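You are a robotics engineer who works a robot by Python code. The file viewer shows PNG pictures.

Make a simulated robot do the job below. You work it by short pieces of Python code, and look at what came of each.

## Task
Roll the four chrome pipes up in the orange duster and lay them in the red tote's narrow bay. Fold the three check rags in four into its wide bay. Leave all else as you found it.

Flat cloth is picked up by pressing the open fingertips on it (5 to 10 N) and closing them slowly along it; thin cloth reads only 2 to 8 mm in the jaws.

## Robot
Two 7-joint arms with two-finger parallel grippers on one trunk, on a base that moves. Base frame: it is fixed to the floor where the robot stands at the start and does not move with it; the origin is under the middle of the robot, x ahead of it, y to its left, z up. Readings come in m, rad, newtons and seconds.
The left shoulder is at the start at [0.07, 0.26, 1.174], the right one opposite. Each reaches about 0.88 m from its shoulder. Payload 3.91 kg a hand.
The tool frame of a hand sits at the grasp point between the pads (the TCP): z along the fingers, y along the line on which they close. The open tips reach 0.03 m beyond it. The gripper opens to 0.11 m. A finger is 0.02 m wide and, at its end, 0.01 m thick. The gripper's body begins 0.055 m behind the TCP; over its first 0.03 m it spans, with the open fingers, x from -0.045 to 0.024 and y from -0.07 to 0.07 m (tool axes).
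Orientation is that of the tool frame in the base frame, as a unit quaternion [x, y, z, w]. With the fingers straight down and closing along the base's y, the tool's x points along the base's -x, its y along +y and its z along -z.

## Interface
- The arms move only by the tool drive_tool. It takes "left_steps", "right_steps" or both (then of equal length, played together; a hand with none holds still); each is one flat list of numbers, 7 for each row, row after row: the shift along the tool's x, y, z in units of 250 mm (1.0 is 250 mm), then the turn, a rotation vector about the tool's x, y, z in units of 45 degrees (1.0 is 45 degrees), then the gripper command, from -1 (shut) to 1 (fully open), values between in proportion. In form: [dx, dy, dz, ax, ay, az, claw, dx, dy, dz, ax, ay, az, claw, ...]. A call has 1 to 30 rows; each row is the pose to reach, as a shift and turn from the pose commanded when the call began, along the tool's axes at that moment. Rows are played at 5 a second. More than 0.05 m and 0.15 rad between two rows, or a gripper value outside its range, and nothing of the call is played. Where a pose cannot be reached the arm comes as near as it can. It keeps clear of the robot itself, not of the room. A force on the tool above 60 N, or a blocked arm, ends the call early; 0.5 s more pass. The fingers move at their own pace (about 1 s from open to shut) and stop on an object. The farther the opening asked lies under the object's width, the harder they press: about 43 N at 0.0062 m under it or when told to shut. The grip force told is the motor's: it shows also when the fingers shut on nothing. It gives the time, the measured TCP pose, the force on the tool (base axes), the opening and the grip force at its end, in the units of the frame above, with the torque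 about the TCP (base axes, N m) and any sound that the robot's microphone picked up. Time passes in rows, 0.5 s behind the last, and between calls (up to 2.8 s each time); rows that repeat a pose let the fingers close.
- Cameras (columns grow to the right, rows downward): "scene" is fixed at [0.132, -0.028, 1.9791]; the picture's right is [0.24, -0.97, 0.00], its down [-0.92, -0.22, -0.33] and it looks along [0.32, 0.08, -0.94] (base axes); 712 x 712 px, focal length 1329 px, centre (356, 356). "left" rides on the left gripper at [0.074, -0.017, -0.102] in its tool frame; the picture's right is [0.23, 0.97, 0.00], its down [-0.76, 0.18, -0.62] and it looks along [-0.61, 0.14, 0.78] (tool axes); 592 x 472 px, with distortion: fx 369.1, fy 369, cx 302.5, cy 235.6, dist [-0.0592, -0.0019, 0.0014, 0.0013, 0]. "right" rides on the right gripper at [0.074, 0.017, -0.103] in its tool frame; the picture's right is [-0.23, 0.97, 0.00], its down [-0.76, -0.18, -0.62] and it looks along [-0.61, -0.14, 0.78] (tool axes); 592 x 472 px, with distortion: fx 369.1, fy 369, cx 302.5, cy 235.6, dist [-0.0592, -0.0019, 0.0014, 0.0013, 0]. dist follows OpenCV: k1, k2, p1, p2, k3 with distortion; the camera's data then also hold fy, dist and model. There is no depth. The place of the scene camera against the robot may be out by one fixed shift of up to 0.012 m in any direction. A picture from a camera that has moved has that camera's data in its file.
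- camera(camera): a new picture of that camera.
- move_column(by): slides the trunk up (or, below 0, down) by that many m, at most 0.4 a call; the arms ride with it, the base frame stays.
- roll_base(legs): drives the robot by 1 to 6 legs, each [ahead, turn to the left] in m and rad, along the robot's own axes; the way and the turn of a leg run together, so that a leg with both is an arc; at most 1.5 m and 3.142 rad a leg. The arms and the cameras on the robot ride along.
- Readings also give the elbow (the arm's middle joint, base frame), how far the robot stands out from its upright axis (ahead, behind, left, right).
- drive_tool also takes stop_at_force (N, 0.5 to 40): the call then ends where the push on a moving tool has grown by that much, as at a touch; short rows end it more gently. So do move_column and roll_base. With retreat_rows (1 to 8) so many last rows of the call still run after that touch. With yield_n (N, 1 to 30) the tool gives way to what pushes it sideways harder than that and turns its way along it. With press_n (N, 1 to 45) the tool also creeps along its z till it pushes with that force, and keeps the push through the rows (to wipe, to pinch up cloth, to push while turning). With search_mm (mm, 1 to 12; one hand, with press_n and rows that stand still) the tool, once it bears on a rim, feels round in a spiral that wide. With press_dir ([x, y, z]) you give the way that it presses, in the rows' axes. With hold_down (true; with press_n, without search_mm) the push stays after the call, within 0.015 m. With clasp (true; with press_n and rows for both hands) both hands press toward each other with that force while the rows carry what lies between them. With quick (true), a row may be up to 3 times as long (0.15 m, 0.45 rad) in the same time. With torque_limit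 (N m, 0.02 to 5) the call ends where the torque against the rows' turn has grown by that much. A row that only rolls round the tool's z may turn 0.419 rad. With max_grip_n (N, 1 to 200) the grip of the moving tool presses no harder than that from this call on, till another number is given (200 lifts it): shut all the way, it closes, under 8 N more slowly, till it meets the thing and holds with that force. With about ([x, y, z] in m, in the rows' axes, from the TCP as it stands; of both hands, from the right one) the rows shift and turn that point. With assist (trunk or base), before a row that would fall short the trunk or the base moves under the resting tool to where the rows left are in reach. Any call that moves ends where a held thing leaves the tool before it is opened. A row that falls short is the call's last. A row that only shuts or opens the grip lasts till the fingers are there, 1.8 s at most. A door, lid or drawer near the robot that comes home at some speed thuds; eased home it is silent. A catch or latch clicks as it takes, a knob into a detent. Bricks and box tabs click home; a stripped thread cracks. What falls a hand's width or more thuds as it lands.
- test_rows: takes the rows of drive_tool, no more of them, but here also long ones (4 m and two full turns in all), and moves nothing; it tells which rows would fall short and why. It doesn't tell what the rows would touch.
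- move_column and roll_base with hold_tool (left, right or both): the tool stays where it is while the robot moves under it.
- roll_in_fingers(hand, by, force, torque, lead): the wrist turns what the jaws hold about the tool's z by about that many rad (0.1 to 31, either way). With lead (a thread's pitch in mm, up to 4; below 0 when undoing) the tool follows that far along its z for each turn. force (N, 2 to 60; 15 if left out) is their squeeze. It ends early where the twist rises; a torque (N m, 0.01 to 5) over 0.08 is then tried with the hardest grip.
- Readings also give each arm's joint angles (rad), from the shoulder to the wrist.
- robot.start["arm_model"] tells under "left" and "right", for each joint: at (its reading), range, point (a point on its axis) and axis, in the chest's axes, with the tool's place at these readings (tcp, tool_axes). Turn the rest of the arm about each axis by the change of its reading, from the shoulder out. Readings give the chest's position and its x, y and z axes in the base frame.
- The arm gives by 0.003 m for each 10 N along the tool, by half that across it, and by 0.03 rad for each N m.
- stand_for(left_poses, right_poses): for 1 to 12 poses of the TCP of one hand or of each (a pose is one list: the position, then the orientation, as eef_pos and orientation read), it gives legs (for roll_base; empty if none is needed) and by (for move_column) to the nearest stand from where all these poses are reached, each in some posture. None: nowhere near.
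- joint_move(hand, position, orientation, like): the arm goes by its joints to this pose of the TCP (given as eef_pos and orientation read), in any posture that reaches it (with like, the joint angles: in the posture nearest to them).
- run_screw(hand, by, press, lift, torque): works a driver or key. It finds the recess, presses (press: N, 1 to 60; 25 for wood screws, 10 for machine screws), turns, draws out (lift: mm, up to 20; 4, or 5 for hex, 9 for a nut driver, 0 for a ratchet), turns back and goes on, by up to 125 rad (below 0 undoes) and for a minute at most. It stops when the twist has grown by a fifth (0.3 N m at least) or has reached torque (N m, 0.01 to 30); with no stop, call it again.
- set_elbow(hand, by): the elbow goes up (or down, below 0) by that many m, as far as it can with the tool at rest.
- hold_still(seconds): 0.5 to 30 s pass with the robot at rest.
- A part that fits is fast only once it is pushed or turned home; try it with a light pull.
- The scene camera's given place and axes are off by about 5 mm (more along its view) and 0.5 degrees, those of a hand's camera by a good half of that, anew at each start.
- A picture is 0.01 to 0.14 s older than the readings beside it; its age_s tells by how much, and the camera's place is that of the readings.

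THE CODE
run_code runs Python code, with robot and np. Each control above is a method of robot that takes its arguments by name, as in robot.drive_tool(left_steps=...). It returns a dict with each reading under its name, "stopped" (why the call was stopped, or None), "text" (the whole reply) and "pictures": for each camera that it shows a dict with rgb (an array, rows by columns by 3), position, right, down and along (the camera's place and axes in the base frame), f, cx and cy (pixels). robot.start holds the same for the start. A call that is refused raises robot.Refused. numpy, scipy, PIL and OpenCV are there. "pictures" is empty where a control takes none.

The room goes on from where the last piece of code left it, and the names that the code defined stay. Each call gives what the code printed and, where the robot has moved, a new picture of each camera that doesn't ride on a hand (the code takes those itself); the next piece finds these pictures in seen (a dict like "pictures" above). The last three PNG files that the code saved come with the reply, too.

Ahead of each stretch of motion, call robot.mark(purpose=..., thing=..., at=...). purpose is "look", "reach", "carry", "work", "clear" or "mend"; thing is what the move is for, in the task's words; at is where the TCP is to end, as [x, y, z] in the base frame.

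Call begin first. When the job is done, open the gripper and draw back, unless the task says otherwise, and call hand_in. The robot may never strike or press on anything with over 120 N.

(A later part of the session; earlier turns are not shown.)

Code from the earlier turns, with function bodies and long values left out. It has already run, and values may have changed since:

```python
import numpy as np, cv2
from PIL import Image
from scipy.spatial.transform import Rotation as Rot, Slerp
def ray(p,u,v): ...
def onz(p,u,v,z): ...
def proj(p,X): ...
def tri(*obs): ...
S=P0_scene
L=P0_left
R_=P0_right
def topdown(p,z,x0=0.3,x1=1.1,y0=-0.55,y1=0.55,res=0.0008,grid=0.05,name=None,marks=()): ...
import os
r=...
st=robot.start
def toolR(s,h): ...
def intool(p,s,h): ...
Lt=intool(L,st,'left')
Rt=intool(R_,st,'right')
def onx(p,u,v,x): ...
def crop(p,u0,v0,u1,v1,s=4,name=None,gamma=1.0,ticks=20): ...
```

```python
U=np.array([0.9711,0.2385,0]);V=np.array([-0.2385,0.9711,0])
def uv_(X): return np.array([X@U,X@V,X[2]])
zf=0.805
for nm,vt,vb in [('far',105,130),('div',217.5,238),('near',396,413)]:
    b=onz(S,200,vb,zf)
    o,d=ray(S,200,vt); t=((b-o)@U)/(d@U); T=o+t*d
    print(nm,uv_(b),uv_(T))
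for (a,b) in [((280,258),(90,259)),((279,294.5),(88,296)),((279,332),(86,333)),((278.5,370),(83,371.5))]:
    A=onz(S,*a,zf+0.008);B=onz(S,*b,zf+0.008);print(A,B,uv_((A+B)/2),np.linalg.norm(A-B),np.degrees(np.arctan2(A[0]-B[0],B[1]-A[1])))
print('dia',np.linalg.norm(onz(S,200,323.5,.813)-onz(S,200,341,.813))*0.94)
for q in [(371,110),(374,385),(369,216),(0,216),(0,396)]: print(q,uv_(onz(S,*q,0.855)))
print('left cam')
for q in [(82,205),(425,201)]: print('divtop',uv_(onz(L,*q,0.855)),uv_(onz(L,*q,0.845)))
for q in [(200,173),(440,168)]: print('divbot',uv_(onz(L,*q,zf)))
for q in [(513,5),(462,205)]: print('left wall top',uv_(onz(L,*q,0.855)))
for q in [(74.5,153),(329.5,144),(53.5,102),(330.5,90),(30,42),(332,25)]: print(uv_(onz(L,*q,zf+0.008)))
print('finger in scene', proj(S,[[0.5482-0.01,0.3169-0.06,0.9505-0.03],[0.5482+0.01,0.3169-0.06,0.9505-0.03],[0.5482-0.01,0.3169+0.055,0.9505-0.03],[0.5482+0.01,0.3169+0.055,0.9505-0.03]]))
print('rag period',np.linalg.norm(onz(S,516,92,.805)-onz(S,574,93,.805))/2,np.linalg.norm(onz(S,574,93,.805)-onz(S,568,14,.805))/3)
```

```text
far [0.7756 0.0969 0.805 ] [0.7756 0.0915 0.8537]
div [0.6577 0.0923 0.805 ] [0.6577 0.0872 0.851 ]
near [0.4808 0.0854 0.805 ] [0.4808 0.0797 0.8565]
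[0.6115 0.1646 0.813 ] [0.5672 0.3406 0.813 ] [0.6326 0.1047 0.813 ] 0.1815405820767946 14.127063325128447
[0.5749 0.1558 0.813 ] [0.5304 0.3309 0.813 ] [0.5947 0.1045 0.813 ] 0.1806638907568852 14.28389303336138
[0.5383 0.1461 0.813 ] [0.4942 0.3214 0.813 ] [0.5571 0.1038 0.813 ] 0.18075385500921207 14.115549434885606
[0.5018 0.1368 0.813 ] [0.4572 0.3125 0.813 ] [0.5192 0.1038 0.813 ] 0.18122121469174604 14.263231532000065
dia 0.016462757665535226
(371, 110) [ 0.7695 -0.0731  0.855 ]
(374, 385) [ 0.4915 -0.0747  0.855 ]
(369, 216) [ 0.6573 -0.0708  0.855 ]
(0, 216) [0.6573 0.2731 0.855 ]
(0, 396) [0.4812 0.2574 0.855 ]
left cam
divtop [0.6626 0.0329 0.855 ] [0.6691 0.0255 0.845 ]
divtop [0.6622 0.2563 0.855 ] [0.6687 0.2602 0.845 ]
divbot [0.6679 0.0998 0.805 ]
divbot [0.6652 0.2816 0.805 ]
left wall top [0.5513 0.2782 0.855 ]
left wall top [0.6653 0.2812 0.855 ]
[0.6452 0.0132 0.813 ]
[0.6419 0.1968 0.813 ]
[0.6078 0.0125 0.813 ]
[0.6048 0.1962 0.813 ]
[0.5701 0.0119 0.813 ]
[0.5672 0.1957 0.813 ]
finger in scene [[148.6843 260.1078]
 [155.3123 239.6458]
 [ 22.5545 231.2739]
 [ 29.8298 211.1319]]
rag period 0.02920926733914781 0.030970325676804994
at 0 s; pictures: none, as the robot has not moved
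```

```python
from scipy.interpolate import PchipInterpolator, CubicHermiteSpline
from scipy.optimize import least_squares
AM=robot.start['arm_model']
def rv(v): return Rot.from_rotvec(v).as_matrix()
def fk_chest(h,q,full=False):
    m=AM[h];R=np.eye(3);t=np.zeros(3);pts=[]
    for i in range(7):
        p=np.array(m['point'][i]);a=np.array(m['axis'][i]);a=a/np.linalg.norm(a)
        pts.append(R@p+t)
        Ri=rv(a*(q[i]-m['at'][i]));t=R@(p-Ri@p)+t;R=R@Ri
    out=(R@np.array(m['tcp'])+t,R@np.array(m['tool_axes']).T)
    return out+(pts,) if full else out
def ori(yaw=0,tx=0,ty=0):
    # yaw (deg): direction of the tool's x (camera side) from base +x; then lean: fingers point to +x by tx, to +y by ty
    a=np.radians(yaw);x=np.array([np.cos(a),np.sin(a),0]);z=np.array([0,0,-1.]);R=np.stack([x,np.cross(z,x),z],1)
    return rv([0,-np.radians(tx),0])@rv([np.radians(ty),0,0])@R
def ik(h,p,R,chest,q0=None,n=6):
    cp,cy=chest;C=rv([0,0,cy]);pl=C.T@(np.array(p)-cp);Rl=C.T@R
    lo,hi=np.array(AM[h]['range']).T;best=None
    rng=np.random.default_rng(0)
    for k in range(n):
        s=np.array(q0 if (q0 is not None and k==0) else (lo+hi)/2+(hi-lo)*rng.uniform(-.3,.3,7))
        s=np.clip(s,lo+.03,hi-.03)
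        def f(q):
            a,B=fk_chest(h,q);return np.r_[(a-pl)*10,Rot.from_matrix(B@Rl.T).as_rotvec(),0.01*(q-(lo+hi)/2)/(hi-lo)]
        r=least_squares(f,s,bounds=(lo+.02,hi-.02),max_nfev=60)
        e=np.linalg.norm(r.fun[:6])
        if best is None or e<best[0]: best=(e,r.x)
        if e<2e-3: break
    return best
ST={'last':robot.start}
CMD={}
def sync(r,hands=('left','right')):
    for h in hands: CMD[h]=[np.array(r[h+'_eef_pos'],float),toolR(r,h),CMD[h][2] if h in CMD else 0.11]
sync(robot.start)
def ang(A,B): return np.linalg.norm(Rot.from_matrix(A.T@B).as_rotvec())
def path(h,wps,start=None):
    """wps: (pos|None, R|None, width|None, rows). Smooth path through them, at rest at both ends."""
    p,R,w=start or CMD[h];T=[0];Ps=[p];Rs=[R];Ws=[w]
    for a,b,c,n in wps:
        Ps.append(Ps[-1] if a is None else np.array(a,float));Rs.append(Rs[-1] if b is None else b);Ws.append(Ws[-1] if c is None else c);T.append(T[-1]+n)
    T=np.array(T,float);t=np.arange(1,int(T[-1])+1)
    def sp(Y):
        Y=np.array(Y,float);d=PchipInterpolator(T,Y).derivative()(T)
        d[0]=0.5*(Y[1]-Y[0])/(T[1]-T[0]);d[-1]=0.3*(Y[-1]-Y[-2])/(T[-1]-T[-2])
        return CubicHermiteSpline(T,Y,d)(t)
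    P=sp(Ps);A=np.r_[0,np.cumsum([ang(Rs[i],Rs[i+1])+1e-9 for i in range(len(Rs)-1)])]
    RR=Slerp(A,Rot.from_matrix(np.array(Rs)))(np.clip(sp(A),0,A[-1])).as_matrix()
    W=np.interp(t,T,Ws)
    return [(P[i],RR[i],W[i]) for i in range(len(t))]
def torows(h,tr,base=None):
    p0,R0,_=base or CMD[h];out=[]
    for p,R,w in tr:
        out+=list(R0.T@(p-p0)/0.25)+list(Rot.from_matrix(R0.T@R).as_rotvec()/(np.pi/4))+[float(np.clip(w/0.055-1,-1,1))]
    return [float(x) for x in out]
def steps(h,tr):
    a=[CMD[h]]+list(tr)
    return round(max(np.linalg.norm(a[i+1][0]-a[i][0]) for i in range(len(tr))),4),round(max(ang(a[i][1],a[i+1][1]) for i in range(len(tr))),3)
def pad(L,Rr):
    n=max(len(L or []),len(Rr or []))
    return [None if t is None else list(t)+[t[-1]]*(n-len(t)) for t in (L,Rr)]
def test(L=None,Rr=None):
    L,Rr=pad(L,Rr);kw={}
    for h,t in(('left',L),('right',Rr)):
        if t:
            print(h,len(t),'rows, max step',steps(h,t))
            idx=np.unique(np.round(np.linspace(0,len(t)-1,min(30,len(t)))).astype(int))
            kw[h+'_steps']=torows(h,[t[i] for i in idx])
    print(robot.test_rows(**kw)['text'])
def show(r,hands=('left','right')):
    print('t',r['t'],'stopped:',r['stopped'],'|',[l for l in r['text'].split('\n') if ':' not in l or not l.startswith(('left_','right_','t:','trunk','robot','stands','chest'))])
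    for h in hands:
        p=np.array(r[h+'_eef_pos'])
        print(' ',h,p,'err',(p-CMD[h][0]).round(4),round(ang(toolR(r,h),CMD[h][1]),3),'F',r[h+'_contact_force'],'w',r[h+'_width'],r[h+'_finger_force'],'q',r[h+'_joint angles'])
def go(L=None,Rr=None,quiet=False,**kw):
    L,Rr=pad(L,Rr);n=len(L or Rr);hands=[h for h,t in(('left',L),('right',Rr)) if t]
    for i in range(0,n,30):
        a={h+'_steps':torows(h,t[i:i+30]) for h,t in(('left',L),('right',Rr)) if t}
        r=robot.drive_tool(**a,**kw);ST['last']=r
        for h,t in(('left',L),('right',Rr)):
            if t: CMD[h]=list(t[i:i+30][-1])
        if not quiet or r['stopped']: show(r,hands)
        off=[h for h in hands if np.linalg.norm(np.array(r[h+'_eef_pos'])-CMD[h][0])>0.006 or ang(toolR(r,h),CMD[h][1])>0.04]
        if r['stopped'] or 'press_n' in kw: sync(r,hands)
        elif off: print('OFF',off);sync(r,off)
        if r['stopped'] or off: break
    return r
def cam(c,name=None,s=2,gamma=1.0):
    p=robot.camera(camera=c)['pictures'][c]
    if name: crop(p,0,0,p['rgb'].shape[1],p['rgb'].shape[0],s=s,name=name,gamma=gamma,ticks=40)
    return p
for adv,hd in[(0.12,0),(0.12,-0.12)]:
    ch=(np.array([adv,adv*hd/2,1.174]),hd);print(adv,hd)
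    for nm,h,p,R in[('pipe4','left',[0.49,0.23,0.84],ori(104)),('pipe1','left',[0.6,0.255,0.84],ori(104,10)),('lay','left',[0.56,-0.13,0.84],ori(90)),
        ('nearL','left',[0.44,-0.06,0.835],ori(90)),('nearR','right',[0.44,-0.2,0.835],ori(-90)),('flapL','left',[0.59,-0.06,0.85],ori(90,-35)),('flapR','right',[0.59,-0.2,0.85],ori(-90,-35)),
        ('farL','left',[0.71,-0.05,0.835],ori(90)),('farR','right',[0.71,-0.21,0.835],ori(-90)),('bay','left',[0.68,0.28,0.84],ori(104)),
        ('green','left',[0.81,0.25,0.835],ori(90)),('blue','right',[0.86,-0.08,0.835],ori(0,25)),('widebayR','right',[0.58,0.12,0.85],ori(-90))]:
        e,q=ik(h,p,R,ch);print('  ',nm,round(e,3),q.round(2))
```

```text
0.12 0
   pipe4 0.0 [ 1.63  0.6  -1.98  2.33 -1.26 -0.22  1.94]
   pipe1 0.0 [ 1.57  0.68 -1.85  2.04 -1.28 -0.3   1.58]
   lay 0.0 [ 1.59 -0.37 -1.87  1.27 -1.28  0.11  1.65]
   nearL 0.0 [ 1.66 -0.28 -1.94  1.93 -1.17 -0.05  2.18]
   nearR 0.0 [ 1.73  0.37 -2.21  2.47 -1.07 -0.34  1.96]
   flapL 0.01 [ 1.73 -0.38 -2.55  1.02 -0.55  1.21  1.73]
   flapR 0.0 [ 1.68  0.24 -2.21  1.36 -1.31  0.76  1.  ]
   farL 0.0 [ 1.56 -0.34 -2.05  0.7  -1.25  0.35  1.1 ]
   farR 0.0 [ 1.6   0.37 -1.92  1.36 -1.25  0.09  1.  ]
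   bay 0.0 [ 1.55  0.59 -1.79  1.52 -1.34 -0.    1.18]
   green 0.0 [ 1.6   0.11 -2.34  0.66 -1.07  0.6   0.7 ]
   blue 0.0 [ 1.44 -0.03 -1.7   0.65 -1.05 -0.26 -0.92]
   widebayR 0.0 [ 1.58 -0.34 -1.83  1.22 -1.33  0.1   1.57]
0.12 -0.12
   pipe4 0.0 [ 1.61  0.77 -1.98  2.45 -1.3  -0.27  2.  ]
   pipe1 0.0 [ 1.52  0.87 -1.8   2.16 -1.34 -0.34  1.63]
   lay 0.0 [ 1.6  -0.2  -1.88  1.47 -1.26  0.06  1.8 ]
   nearL 0.0 [ 1.68 -0.18 -1.98  2.06 -1.14 -0.1   2.31]
   nearR 0.0 [ 1.71  0.27 -2.12  2.36 -1.1  -0.25  1.87]
   flapL 0.0 [ 1.68 -0.17 -2.27  1.12 -1.01  0.99  1.45]
   flapR 0.0 [ 1.7  -0.02 -2.36  1.18 -1.25  0.93  0.92]
   farL 0.0 [ 1.56 -0.07 -1.89  1.02 -1.29  0.15  1.23]
   farR 0.0 [ 1.57  0.16 -1.89  1.14 -1.28  0.13  0.88]
   bay 0.0 [ 1.51  0.8  -1.72  1.66 -1.39 -0.06  1.23]
   green 0.0 [ 1.59  0.41 -2.02  0.89 -1.23  0.29  0.65]
   blue 0.0 [ 1.23 -0.25 -0.72  0.34 -0.71 -0.95 -1.94]
   widebayR 0.146 [ 1.43 -0.38 -1.6   1.14 -1.4  -0.14  1.38]
at 0 s; pictures: none, as the robot has not moved
```

```python
robot.mark(purpose='reach',thing='chrome pipes',at=[0.60,0.255,0.95])
r=robot.roll_base(legs=[[0.12,-0.10]]);print(r['text']);sync(r);ST['last']=r
S1=cam('scene');L1=cam('left','l.png');R1=cam('right','r.png')
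print({k:v for k,v in S1.items() if k!='rgb'})
topdown(S1,0.805,name='td.png')
```

```text
t: 1.6
left_eef_pos: [0.7008, 0.2512, 0.9497]
left_orientation: [0.051, 0.999, 0.0, -0.002]
left_contact_force: [-0.2, -0.2, -0.1]
left_wrist_torque: [0.03, -0.02, 0.0]
left_width: 0.11
left_finger_force: 0.1
left_joint angles: [1.969, 0.637, -2.128, 1.693, -1.223, 0.279, 2.587]
left_elbow: [0.539, 0.416, 1.283]
right_eef_pos: [0.4688, -0.179, 0.9868]
right_orientation: [0.052, 0.999, 0.0, -0.001]
right_contact_force: [0.3, 0.0, -0.6]
right_wrist_torque: [0.0, 0.03, 0.01]
right_width: 0.11
right_finger_force: 0.1
right_joint angles: [2.267, 0.234, -2.159, 2.393, -0.827, 0.204, -2.683]
right_elbow: [0.453, -0.366, 1.401]
trunk travel left (down, up): [-0.684, 0.256]
robot x, y, heading: [0.1184, -0.0029, -0.098]
stands out: [0.6, 0.28, 0.55, 0.41]
chest position: [0.123, -0.0066, 1.1739]
chest axes: [[0.9945, -0.1051, -0.0021], [0.1051, 0.9945, 0.0002], [0.0021, -0.0004, 1.0]]
{'position': array([ 0.132 , -0.028 ,  1.9791]), 'right': array([ 0.2385, -0.9711,  0.    ]), 'down': array([-0.9156, -0.2249, -0.3333]), 'along': array([ 0.3237,  0.0795, -0.9428]), 'f': 1328.6, 'cx': 356.0, 'cy': 356.0, 'age_s': 0.033}
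at 2 s; pictures: scene, l.png, r.png, td.png
```

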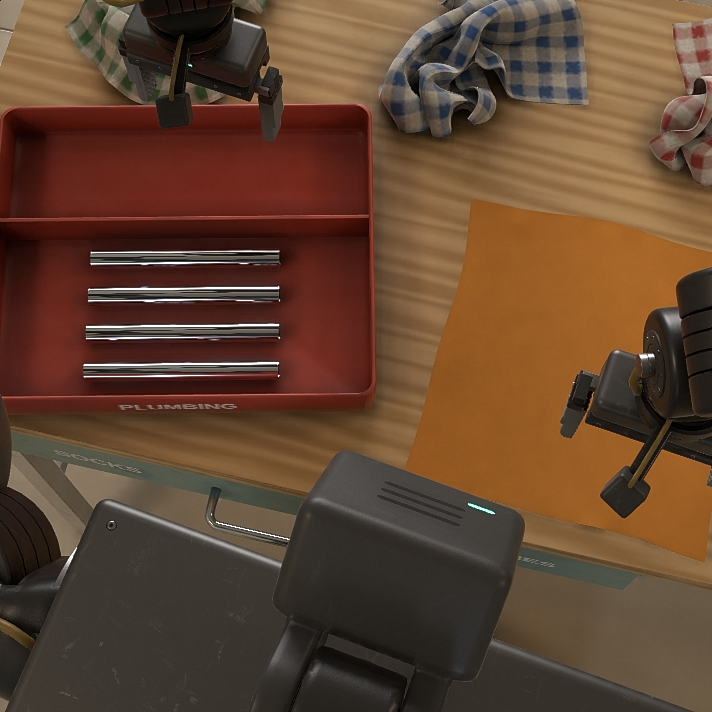

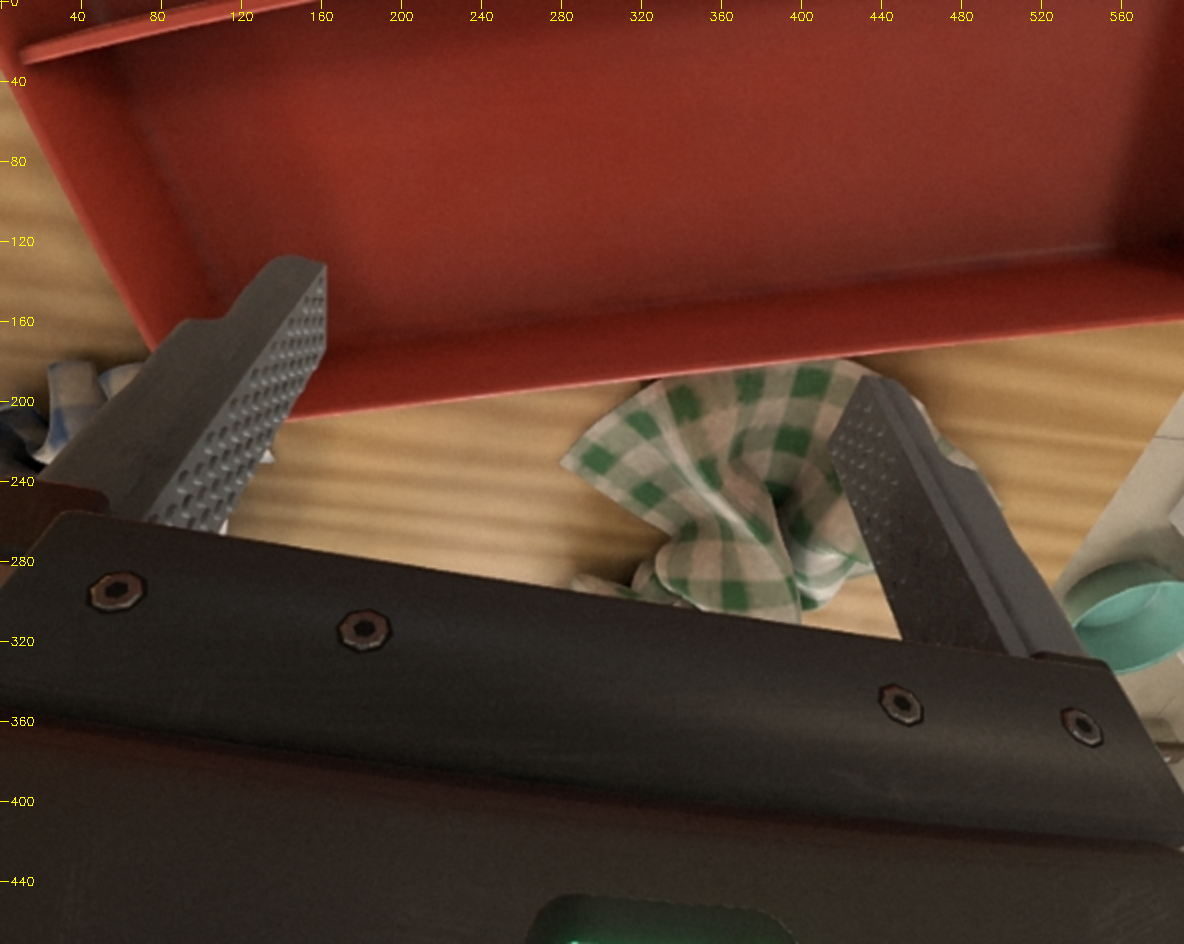

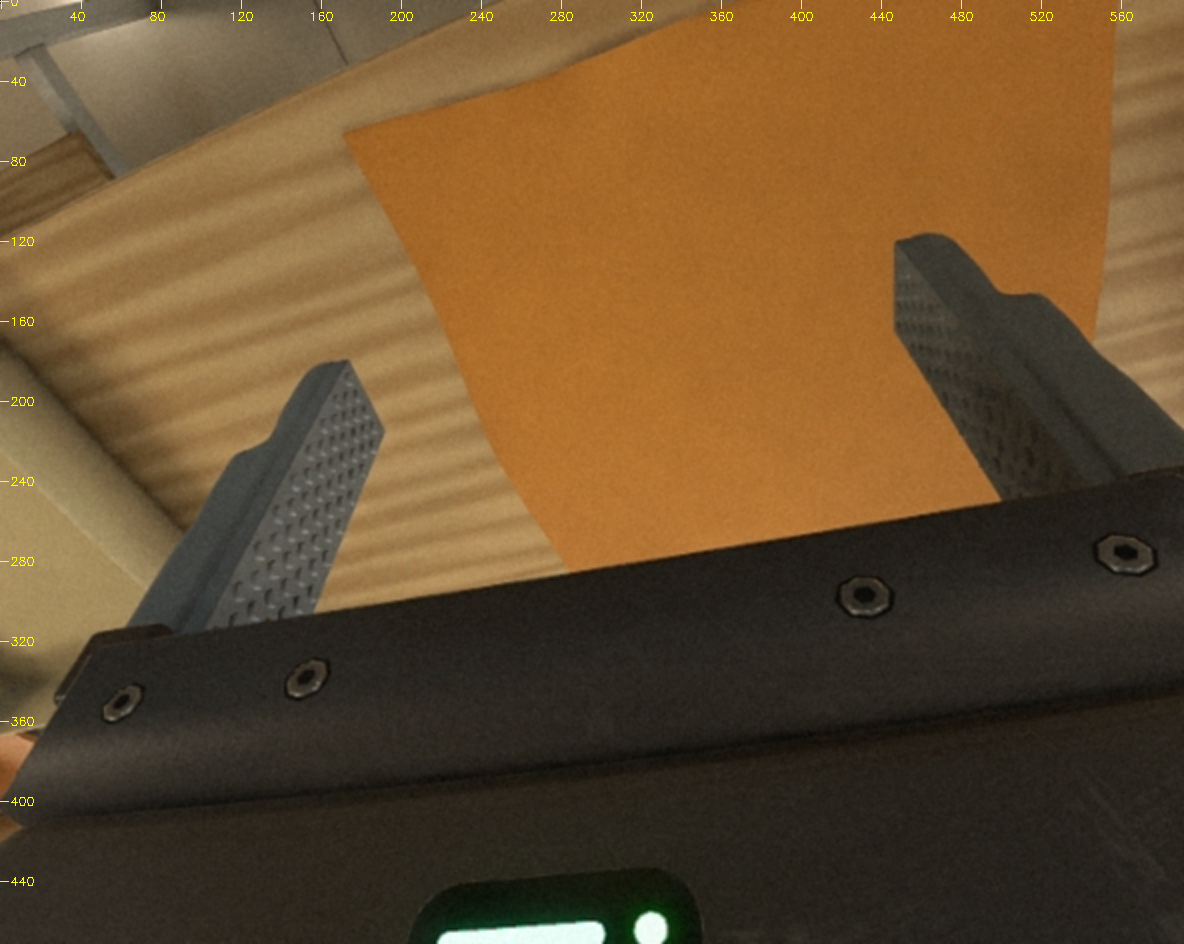

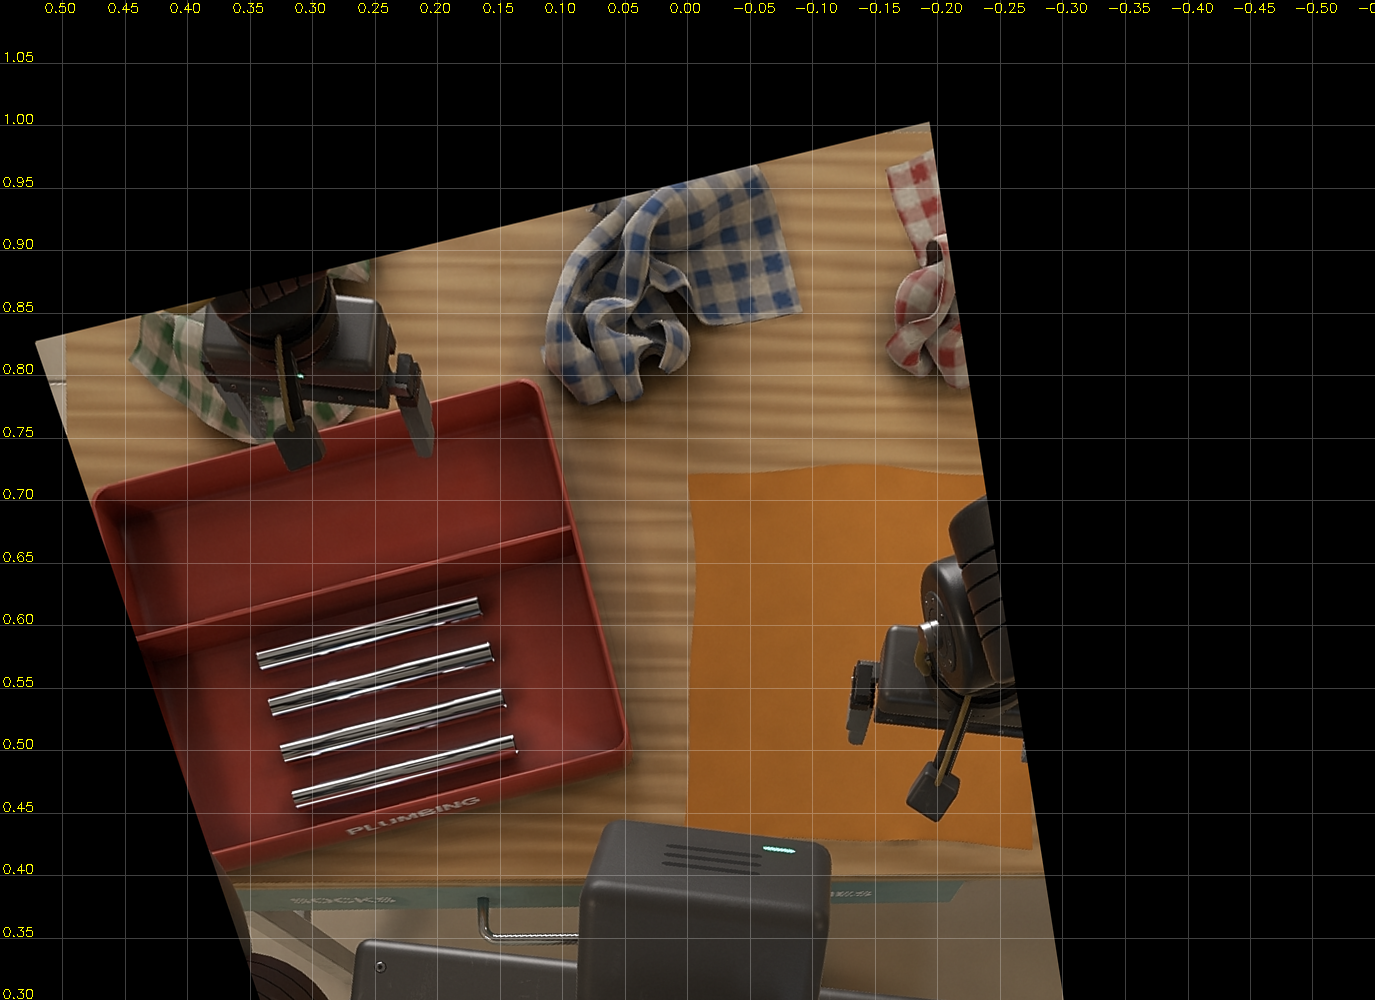

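```python
def UV(u,v,z): return U*u+V*v+np.array([0,0,z])
print('green corner',tri((L1,280.5,231.5),(S,257,71)),'duster NR',tri((R1,171.5,66.5),(S1,704,559)))
pL=path('left',[(UV(0.531,0.104,0.905),ori(103.8),0.028,12)])
pR=path('right',[([0.52,-0.33,0.99],ori(98),None,12)])
test(pL,pR)
robot.mark(purpose='reach',thing='chrome pipe',at=list(UV(0.531,0.104,0.835)))
r=go(pL,pR)
L2=cam('left','l.png');R2=cam('right','r.png')
```

```text
green corner (array([0.8147, 0.2457, 0.8026]), [0.0049, 0.0049]) duster NR (array([ 0.4349, -0.2853,  0.7563]), [0.0002, 0.0002])
left 12 rows, max step (np.float64(0.0234), np.float64(0.133))
right 12 rows, max step (np.float64(0.0173), np.float64(0.144))
every row is in reach
t 5.2 stopped: None | ["left joints allow a turn about the tool's z of: [0.0, 0.0]", "right joints allow a turn about the tool's z of: [4.887, -1.047]"]
  left [0.4909 0.229  0.9047] err [ 0.      0.0014 -0.0003] 0.004 F [-0.3, -0.3, 0.0] w 0.0284 0.1 q [2.166, 0.52, -2.56, 2.51, -0.764, -0.15, 2.005]
  right [ 0.5175 -0.3297  0.9908] err [-0.0025  0.0003  0.0008] 0.004 F [0.1, 0.2, -0.3] w 0.11 0.0 q [2.196, 0.693, -2.173, 2.239, -1.148, 0.26, -1.929]
at 5 s; pictures: scene, l.png, r.png
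```

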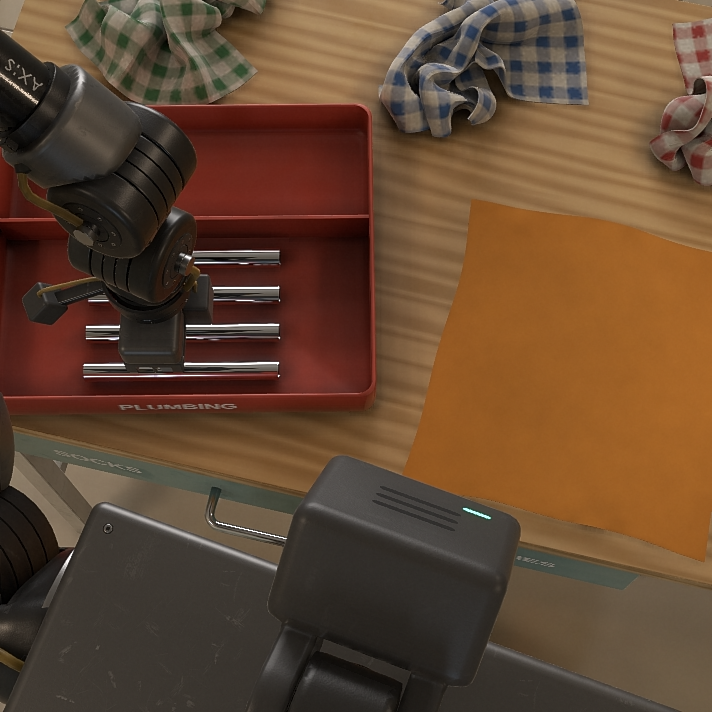

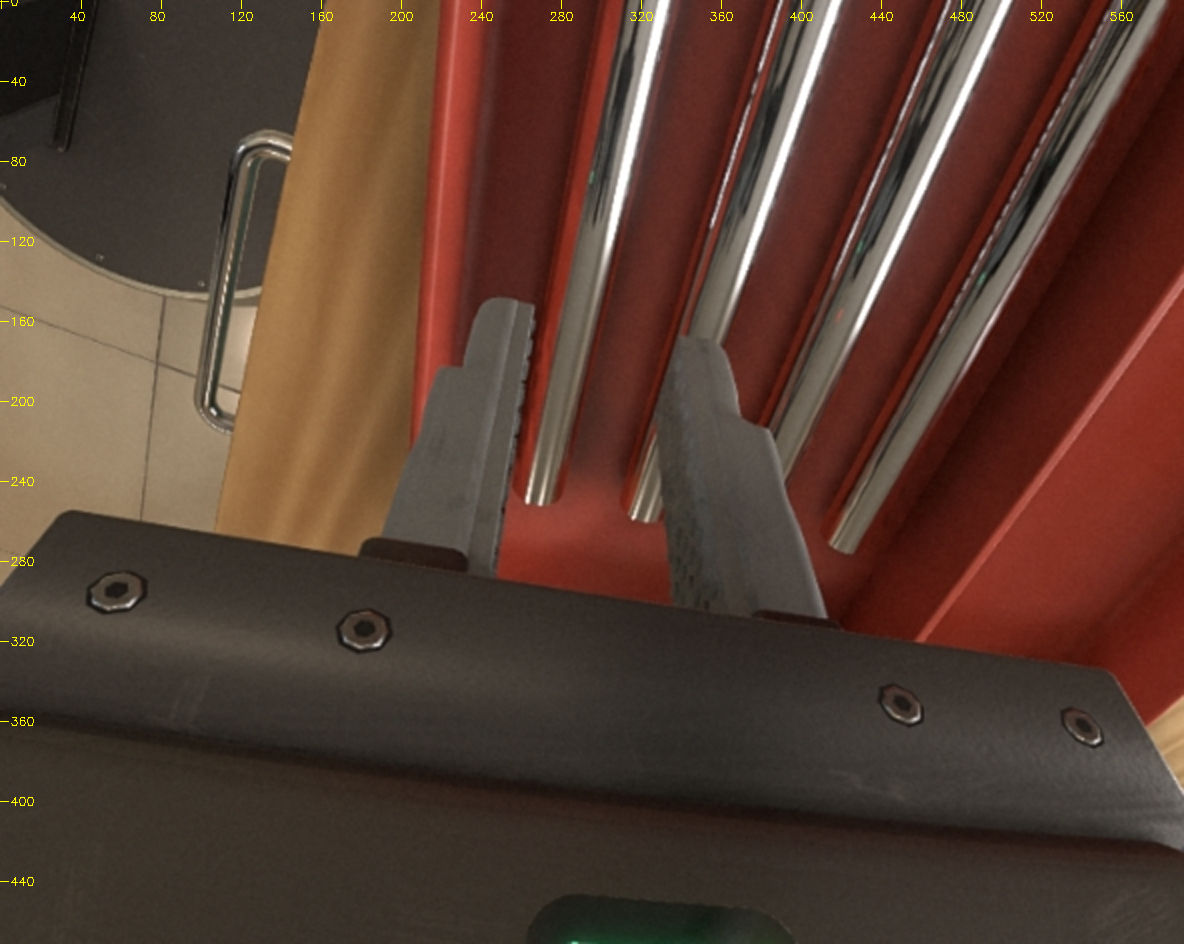

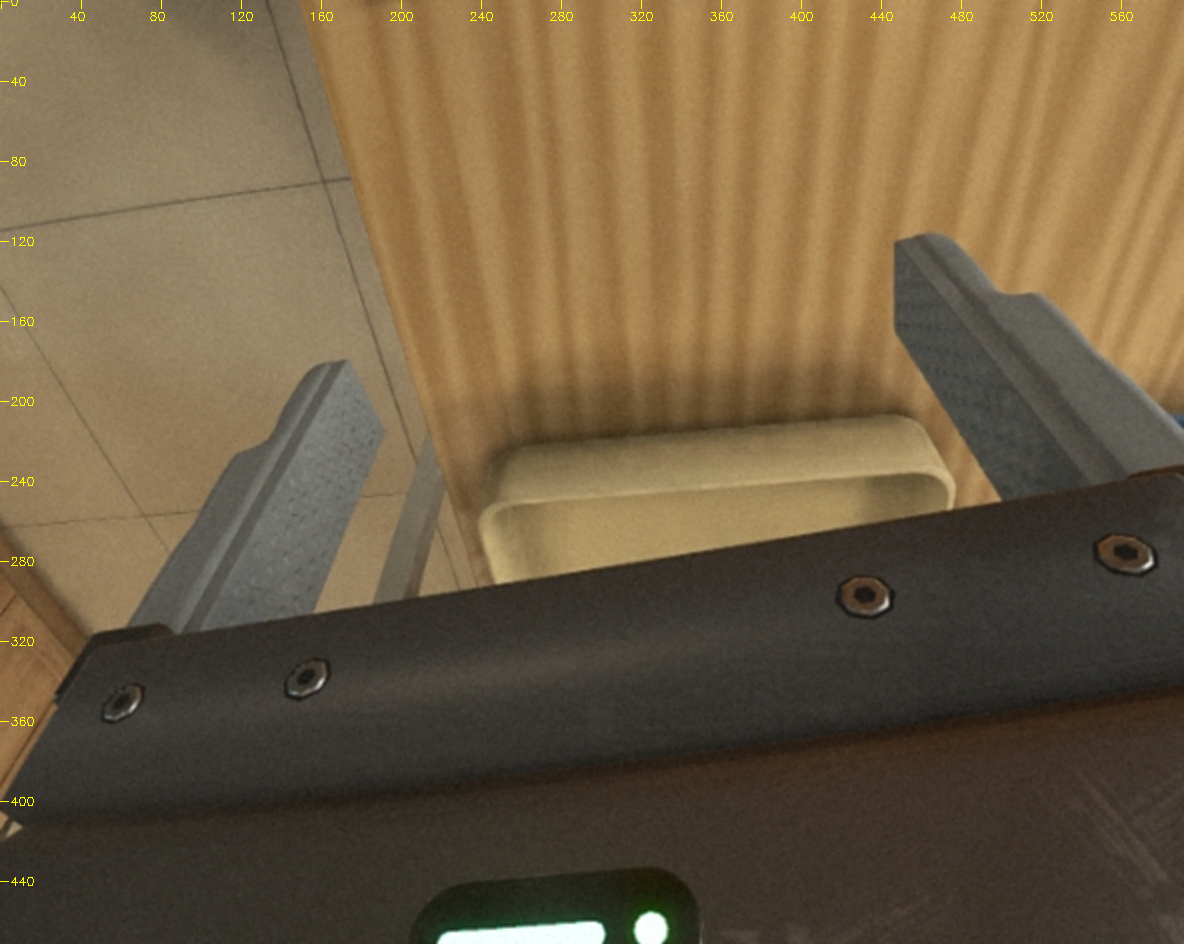

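```python
# right ends of the pipes
for a,b in [((L2,418,270),(L,74.5,153)),((L2,321,254),(L,30,42))]:
    X,e=tri(a,b);print(uv_(X),e)
# divider top / right wall junction
X,e=tri((L1,11,30),(S,369,216));print('junction',uv_(X),e)
for z in(0.80,0.807,0.813,0.82):
    print(z,[uv_(onz(L2,*q,z))[:2] for q in[(268,246),(316,0),(321,254),(399,0),(418,270),(560,0)]], uv_(onz(L,74.5,153,z))[:2],uv_(onz(L,30,42,z))[:2])
for z in(0.845,0.85,0.855,0.86):
    print(z,'div',uv_(onz(L2,460,318,z))[0].round(4),uv_(onz(L2,590,139,z))[0].round(4),uv_(onz(L,82,205,z))[0].round(4),uv_(onz(L,425,201,z))[0].round(4),uv_(onz(L1,11,30,z))[0].round(4),uv_(onz(L1,150,1,z))[0].round(4),'near',uv_(onz(L2,223,0,z))[0].round(4),'far',uv_(onz(L1,150,209,z))[0].round(4),uv_(onz(L1,590,160,z))[0].round(4))
for z in(0.795,0.80,0.805,0.81,0.82):
    print(z,'edge',onz(R2,152,0,z)[0].round(4),onz(R2,218,220,z)[0].round(4),onz(R1,100,67,z)[0].round(4),onz(R_,300,135,z)[0].round(4),onz(L2,160,0,z)[0].round(4),onz(L2,108,260,z)[0].round(4),'NR',onz(R1,171.5,66.5,z)[:2],onz(S1,704,559,z)[:2],'NL',onz(R_,495,114,z)[:2],onz(S,398,489.5,z)[:2])
```

```text
[ 0.6602 -0.0105  0.7797] [0.0008, 0.0008]
[ 0.5746 -0.0115  0.7802] [0.0007, 0.0007]
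junction [ 0.6718 -0.0731  0.8333] [0.0043, 0.0043]
0.8 [array([0.529 , 0.0035]), array([0.5248, 0.1628]), array([0.5689, 0.0048]), array([0.5639, 0.1722]), array([0.6469, 0.0059]), array([0.6415, 0.1935])] [0.6512 0.0042] [0.5721 0.0028]
0.807 [array([0.5285, 0.0095]), array([0.5245, 0.1634]), array([0.5671, 0.0108]), array([0.5623, 0.1725]), array([0.6424, 0.0118]), array([0.6372, 0.193 ])] [0.648 0.009] [0.571  0.0077]
0.813 [array([0.5281, 0.0147]), array([0.5242, 0.1639]), array([0.5655, 0.0159]), array([0.5608, 0.1727]), array([0.6386, 0.0168]), array([0.6335, 0.1926])] [0.6452 0.0132] [0.5701 0.0119]
0.82 [array([0.5276, 0.0206]), array([0.5238, 0.1645]), array([0.5637, 0.0218]), array([0.5592, 0.173 ]), array([0.6341, 0.0227]), array([0.6292, 0.1922])] [0.6419 0.018 ] [0.569  0.0167]
0.845 div 0.6662 0.6643 0.6691 0.6687 0.6749 0.6744 near 0.4882 far 0.7935 0.7883
0.85 div 0.6615 0.6597 0.6659 0.6654 0.6747 0.6742 near 0.489 far 0.7904 0.7854
0.855 div 0.6569 0.6551 0.6626 0.6622 0.6745 0.674 near 0.4898 far 0.7873 0.7824
0.86 div 0.6522 0.6505 0.6593 0.6589 0.6742 0.6738 near 0.4906 far 0.7842 0.7795
0.795 edge 0.4169 0.4211 0.411 0.412 0.4011 0.4064 NR [ 0.4304 -0.2699] [ 0.4255 -0.2773] NL [0.4291 0.0134] [0.4222 0.0038]
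0.8 edge 0.4187 0.4228 0.4107 0.4099 0.4024 0.4076 NR [ 0.4299 -0.2679] [ 0.4242 -0.2763] NL [0.4267 0.0111] [0.4209 0.0036]
0.805 edge 0.4205 0.4245 0.4105 0.4078 0.4038 0.4088 NR [ 0.4293 -0.2659] [ 0.423  -0.2752] NL [0.4244 0.0089] [0.4197 0.0035]
0.81 edge 0.4223 0.4262 0.4103 0.4058 0.4051 0.4099 NR [ 0.4288 -0.2639] [ 0.4217 -0.2741] NL [0.422  0.0067] [0.4185 0.0034]
0.82 edge 0.4259 0.4297 0.4098 0.4016 0.4077 0.4123 NR [ 0.4276 -0.26  ] [ 0.4193 -0.272 ] NL [0.4173 0.0023] [0.416  0.0031]
at 5 s; pictures: none, as the robot has not moved
```

```python
L2t=intool(L2,r,'left')
print(onx(L2t,266,152,0.01),onx(L2t,339,168,0.01),onx(L2t,249,288,0.01),onx(L2t,355,304,0.01))
for u,v in [(447.5,121),(470,117),(173.5,180),(160,183),(500,146),(522,148),(116,228)]: print('R',onx(Rt,u,v,0.01))
# table height from wood texture between R0 and R1 and between L0, L2
def planar_score(pa,pb,z,box,res=0.001):
    a=topdown(pa,z,*box,res=res,grid=0).astype(float);b=topdown(pb,z,*box,res=res,grid=0).astype(float)
    return a,b
ims=[]
for z in(0.77,0.78,0.79,0.80):
    a,b=planar_score(R_,R1,z,(0.38,0.60,-0.50,-0.15))
    ims.append(((a+b)/2).astype(np.uint8))
Image.fromarray(np.vstack([np.hstack(ims[:2]),np.hstack(ims[2:])])).resize((1400,880)).save('a.png')
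for z in(0.77,0.78,0.79,0.80):
    print(z,'edge',onz(R2,152,0,z)[0].round(4),onz(R1,100,67,z)[0].round(4),onz(L2,160,0,z)[0].round(4),'left edge',onz(L,592,62,z)[1].round(4),onz(L1,592,197,z)[1].round(4),onz(S1,0,60,z)[1].round(4),'green',onz(L1,280.5,231.5,z)[:2],onz(S,257,71,z)[:2],'NR',onz(R1,171.5,66.5,z)[:2],onz(S1,704,559,z)[:2],'NL',onz(R_,495,114,z)[:2],onz(S,398,489.5,z)[:2])
crop(R_,0,100,300,300,s=4,name='b.png');crop(R1,0,0,300,200,s=4,name='c.png')
```

```text
[ 0.01   -0.0164  0.0288] [0.01   0.0129 0.0284] [ 0.01   -0.0147 -0.0423] [ 0.01    0.0114 -0.042 ]
R [0.01   0.0601 0.0344]
R [0.01   0.0685 0.034 ]
R [ 0.01   -0.0532  0.0341]
R [ 0.01   -0.0596  0.0341]
R [0.01   0.0689 0.008 ]
R [0.01   0.0742 0.0042]
R [ 0.01   -0.0679  0.0048]
0.77 edge 0.4079 0.4121 0.3946 left edge 0.5236 0.5334 0.5147 green [0.845  0.2495] [0.8291 0.2497] NR [ 0.4332 -0.2798] [ 0.4316 -0.2826] NL [0.441  0.0244] [0.4283 0.0045]
0.78 edge 0.4115 0.4116 0.3972 left edge 0.5157 0.5231 0.5102 green [0.8372 0.2492] [0.8233 0.2474] NR [ 0.4321 -0.2758] [ 0.4292 -0.2805] NL [0.4362 0.02  ] [0.4258 0.0042]
0.79 edge 0.4151 0.4112 0.3998 left edge 0.5079 0.5128 0.5057 green [0.8295 0.249 ] [0.8176 0.2451] NR [ 0.431  -0.2719] [ 0.4267 -0.2784] NL [0.4315 0.0156] [0.4234 0.0039]
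0.8 edge 0.4187 0.4107 0.4024 left edge 0.5 0.5025 0.5012 green [0.8217 0.2487] [0.8118 0.2428] NR [ 0.4299 -0.2679] [ 0.4242 -0.2763] NL [0.4267 0.0111] [0.4209 0.0036]
at 5 s; pictures: a.png, b.png, c.png
```

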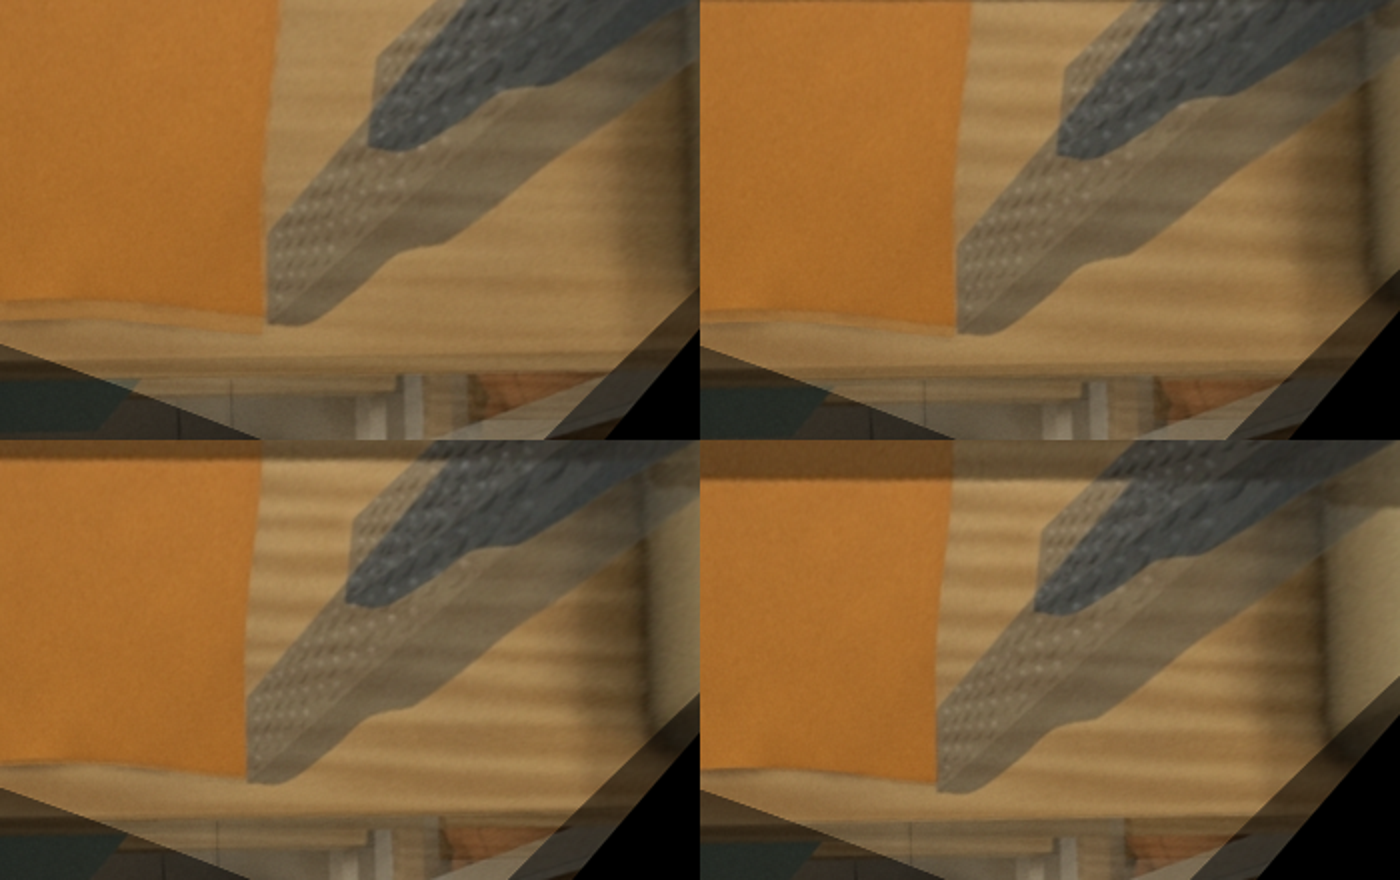

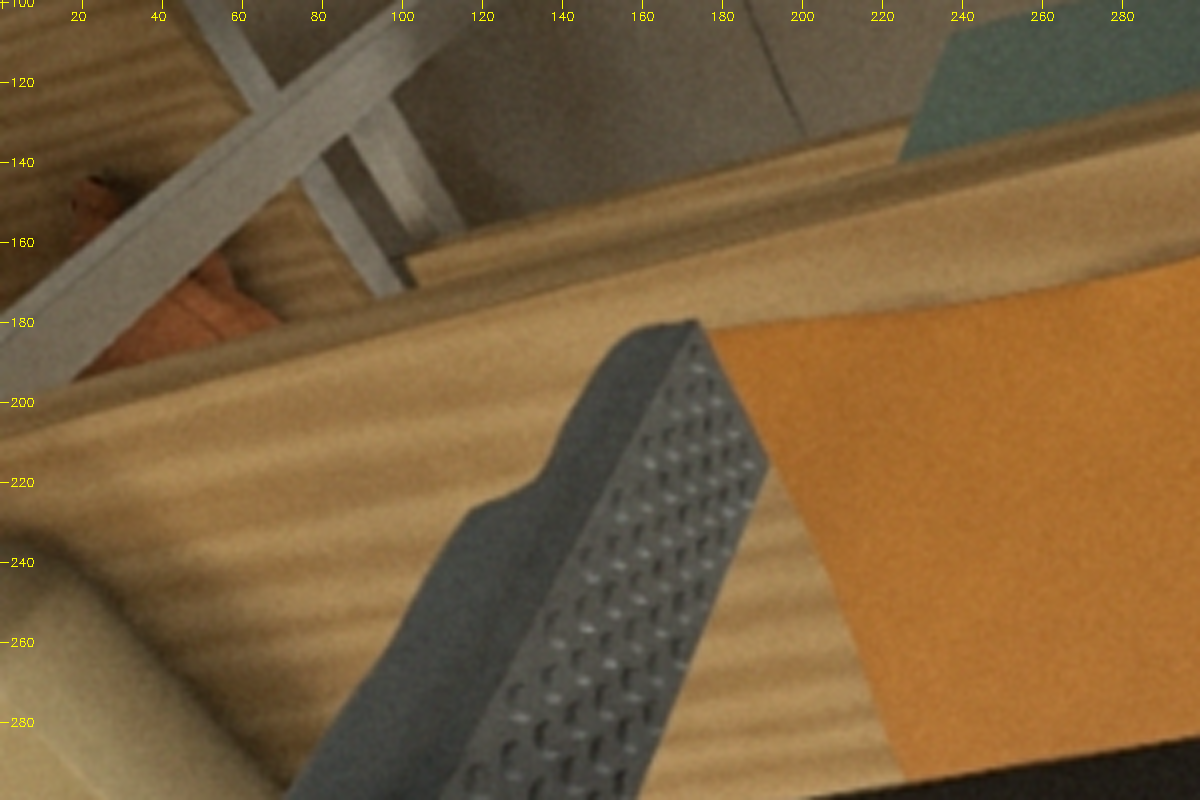

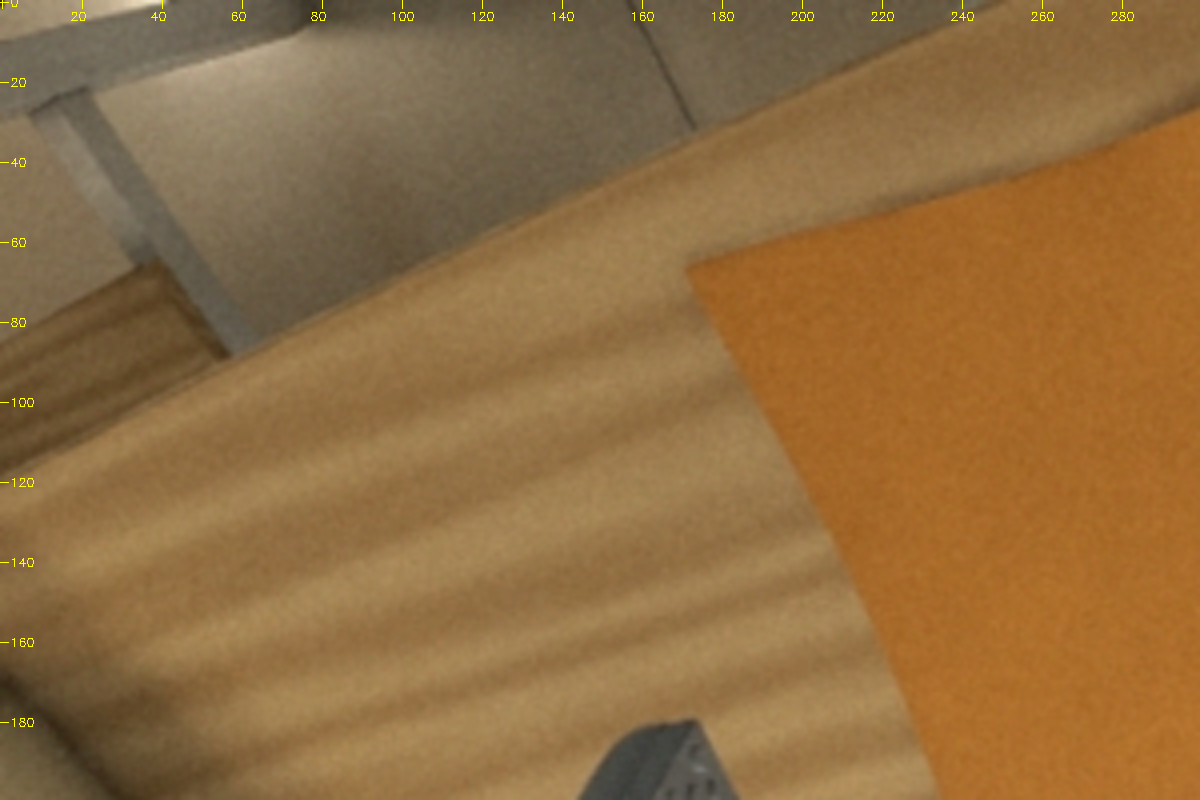

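```python
pL=path('left',[(UV(0.5295,0.103,0.85),None,None,4),(UV(0.5295,0.103,0.812),None,None,8)])
r=go(pL,stop_at_force=3)
print(r['text'][-600:])
L3=cam('left','l.png')
```

```text
t 9.0 stopped: stopped in row 8 (left hand): the force on the tool changed by as much as was asked; the commanded pose now lies on the row's line, as far along as the tool got | ["left joints allow a turn about the tool's z of: [4.887, -1.047]", "stopped in row 8 (left hand): the force on the tool changed by as much as was asked; the commanded pose now lies on the row's line, as far along as the tool got"]
  left [0.4887 0.2266 0.8339] err [-0.0009  0.0003  0.0219] 0.004 F [0.7, 0.5, 0.8] w 0.0283 0.0 q [1.806, 0.621, -2.337, 2.424, -0.988, -0.314, 1.976]
ce: 0.1
right_joint angles: [2.196, 0.693, -2.173, 2.239, -1.148, 0.26, -1.929]
right_elbow: [0.398, -0.52, 1.34]
left joints allow a turn about the tool's z of: [4.887, -1.047]
trunk travel left (down, up): [-0.684, 0.256]
robot x, y, heading: [0.1183, -0.0029, -0.098]
stands out: [0.5, 0.28, 0.54, 0.56]
chest position: [0.1209, -0.0063, 1.1742]
chest axes: [[0.9945, -0.1049, -0.0002], [0.1049, 0.9945, 0.0001], [0.0001, -0.0001, 1.0]]
stopped in row 8 (left hand): the force on the tool changed by as much as was asked; the commanded pose now lies on the row's line, as far along as the tool got
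at 9 s; pictures: scene, l.png
```

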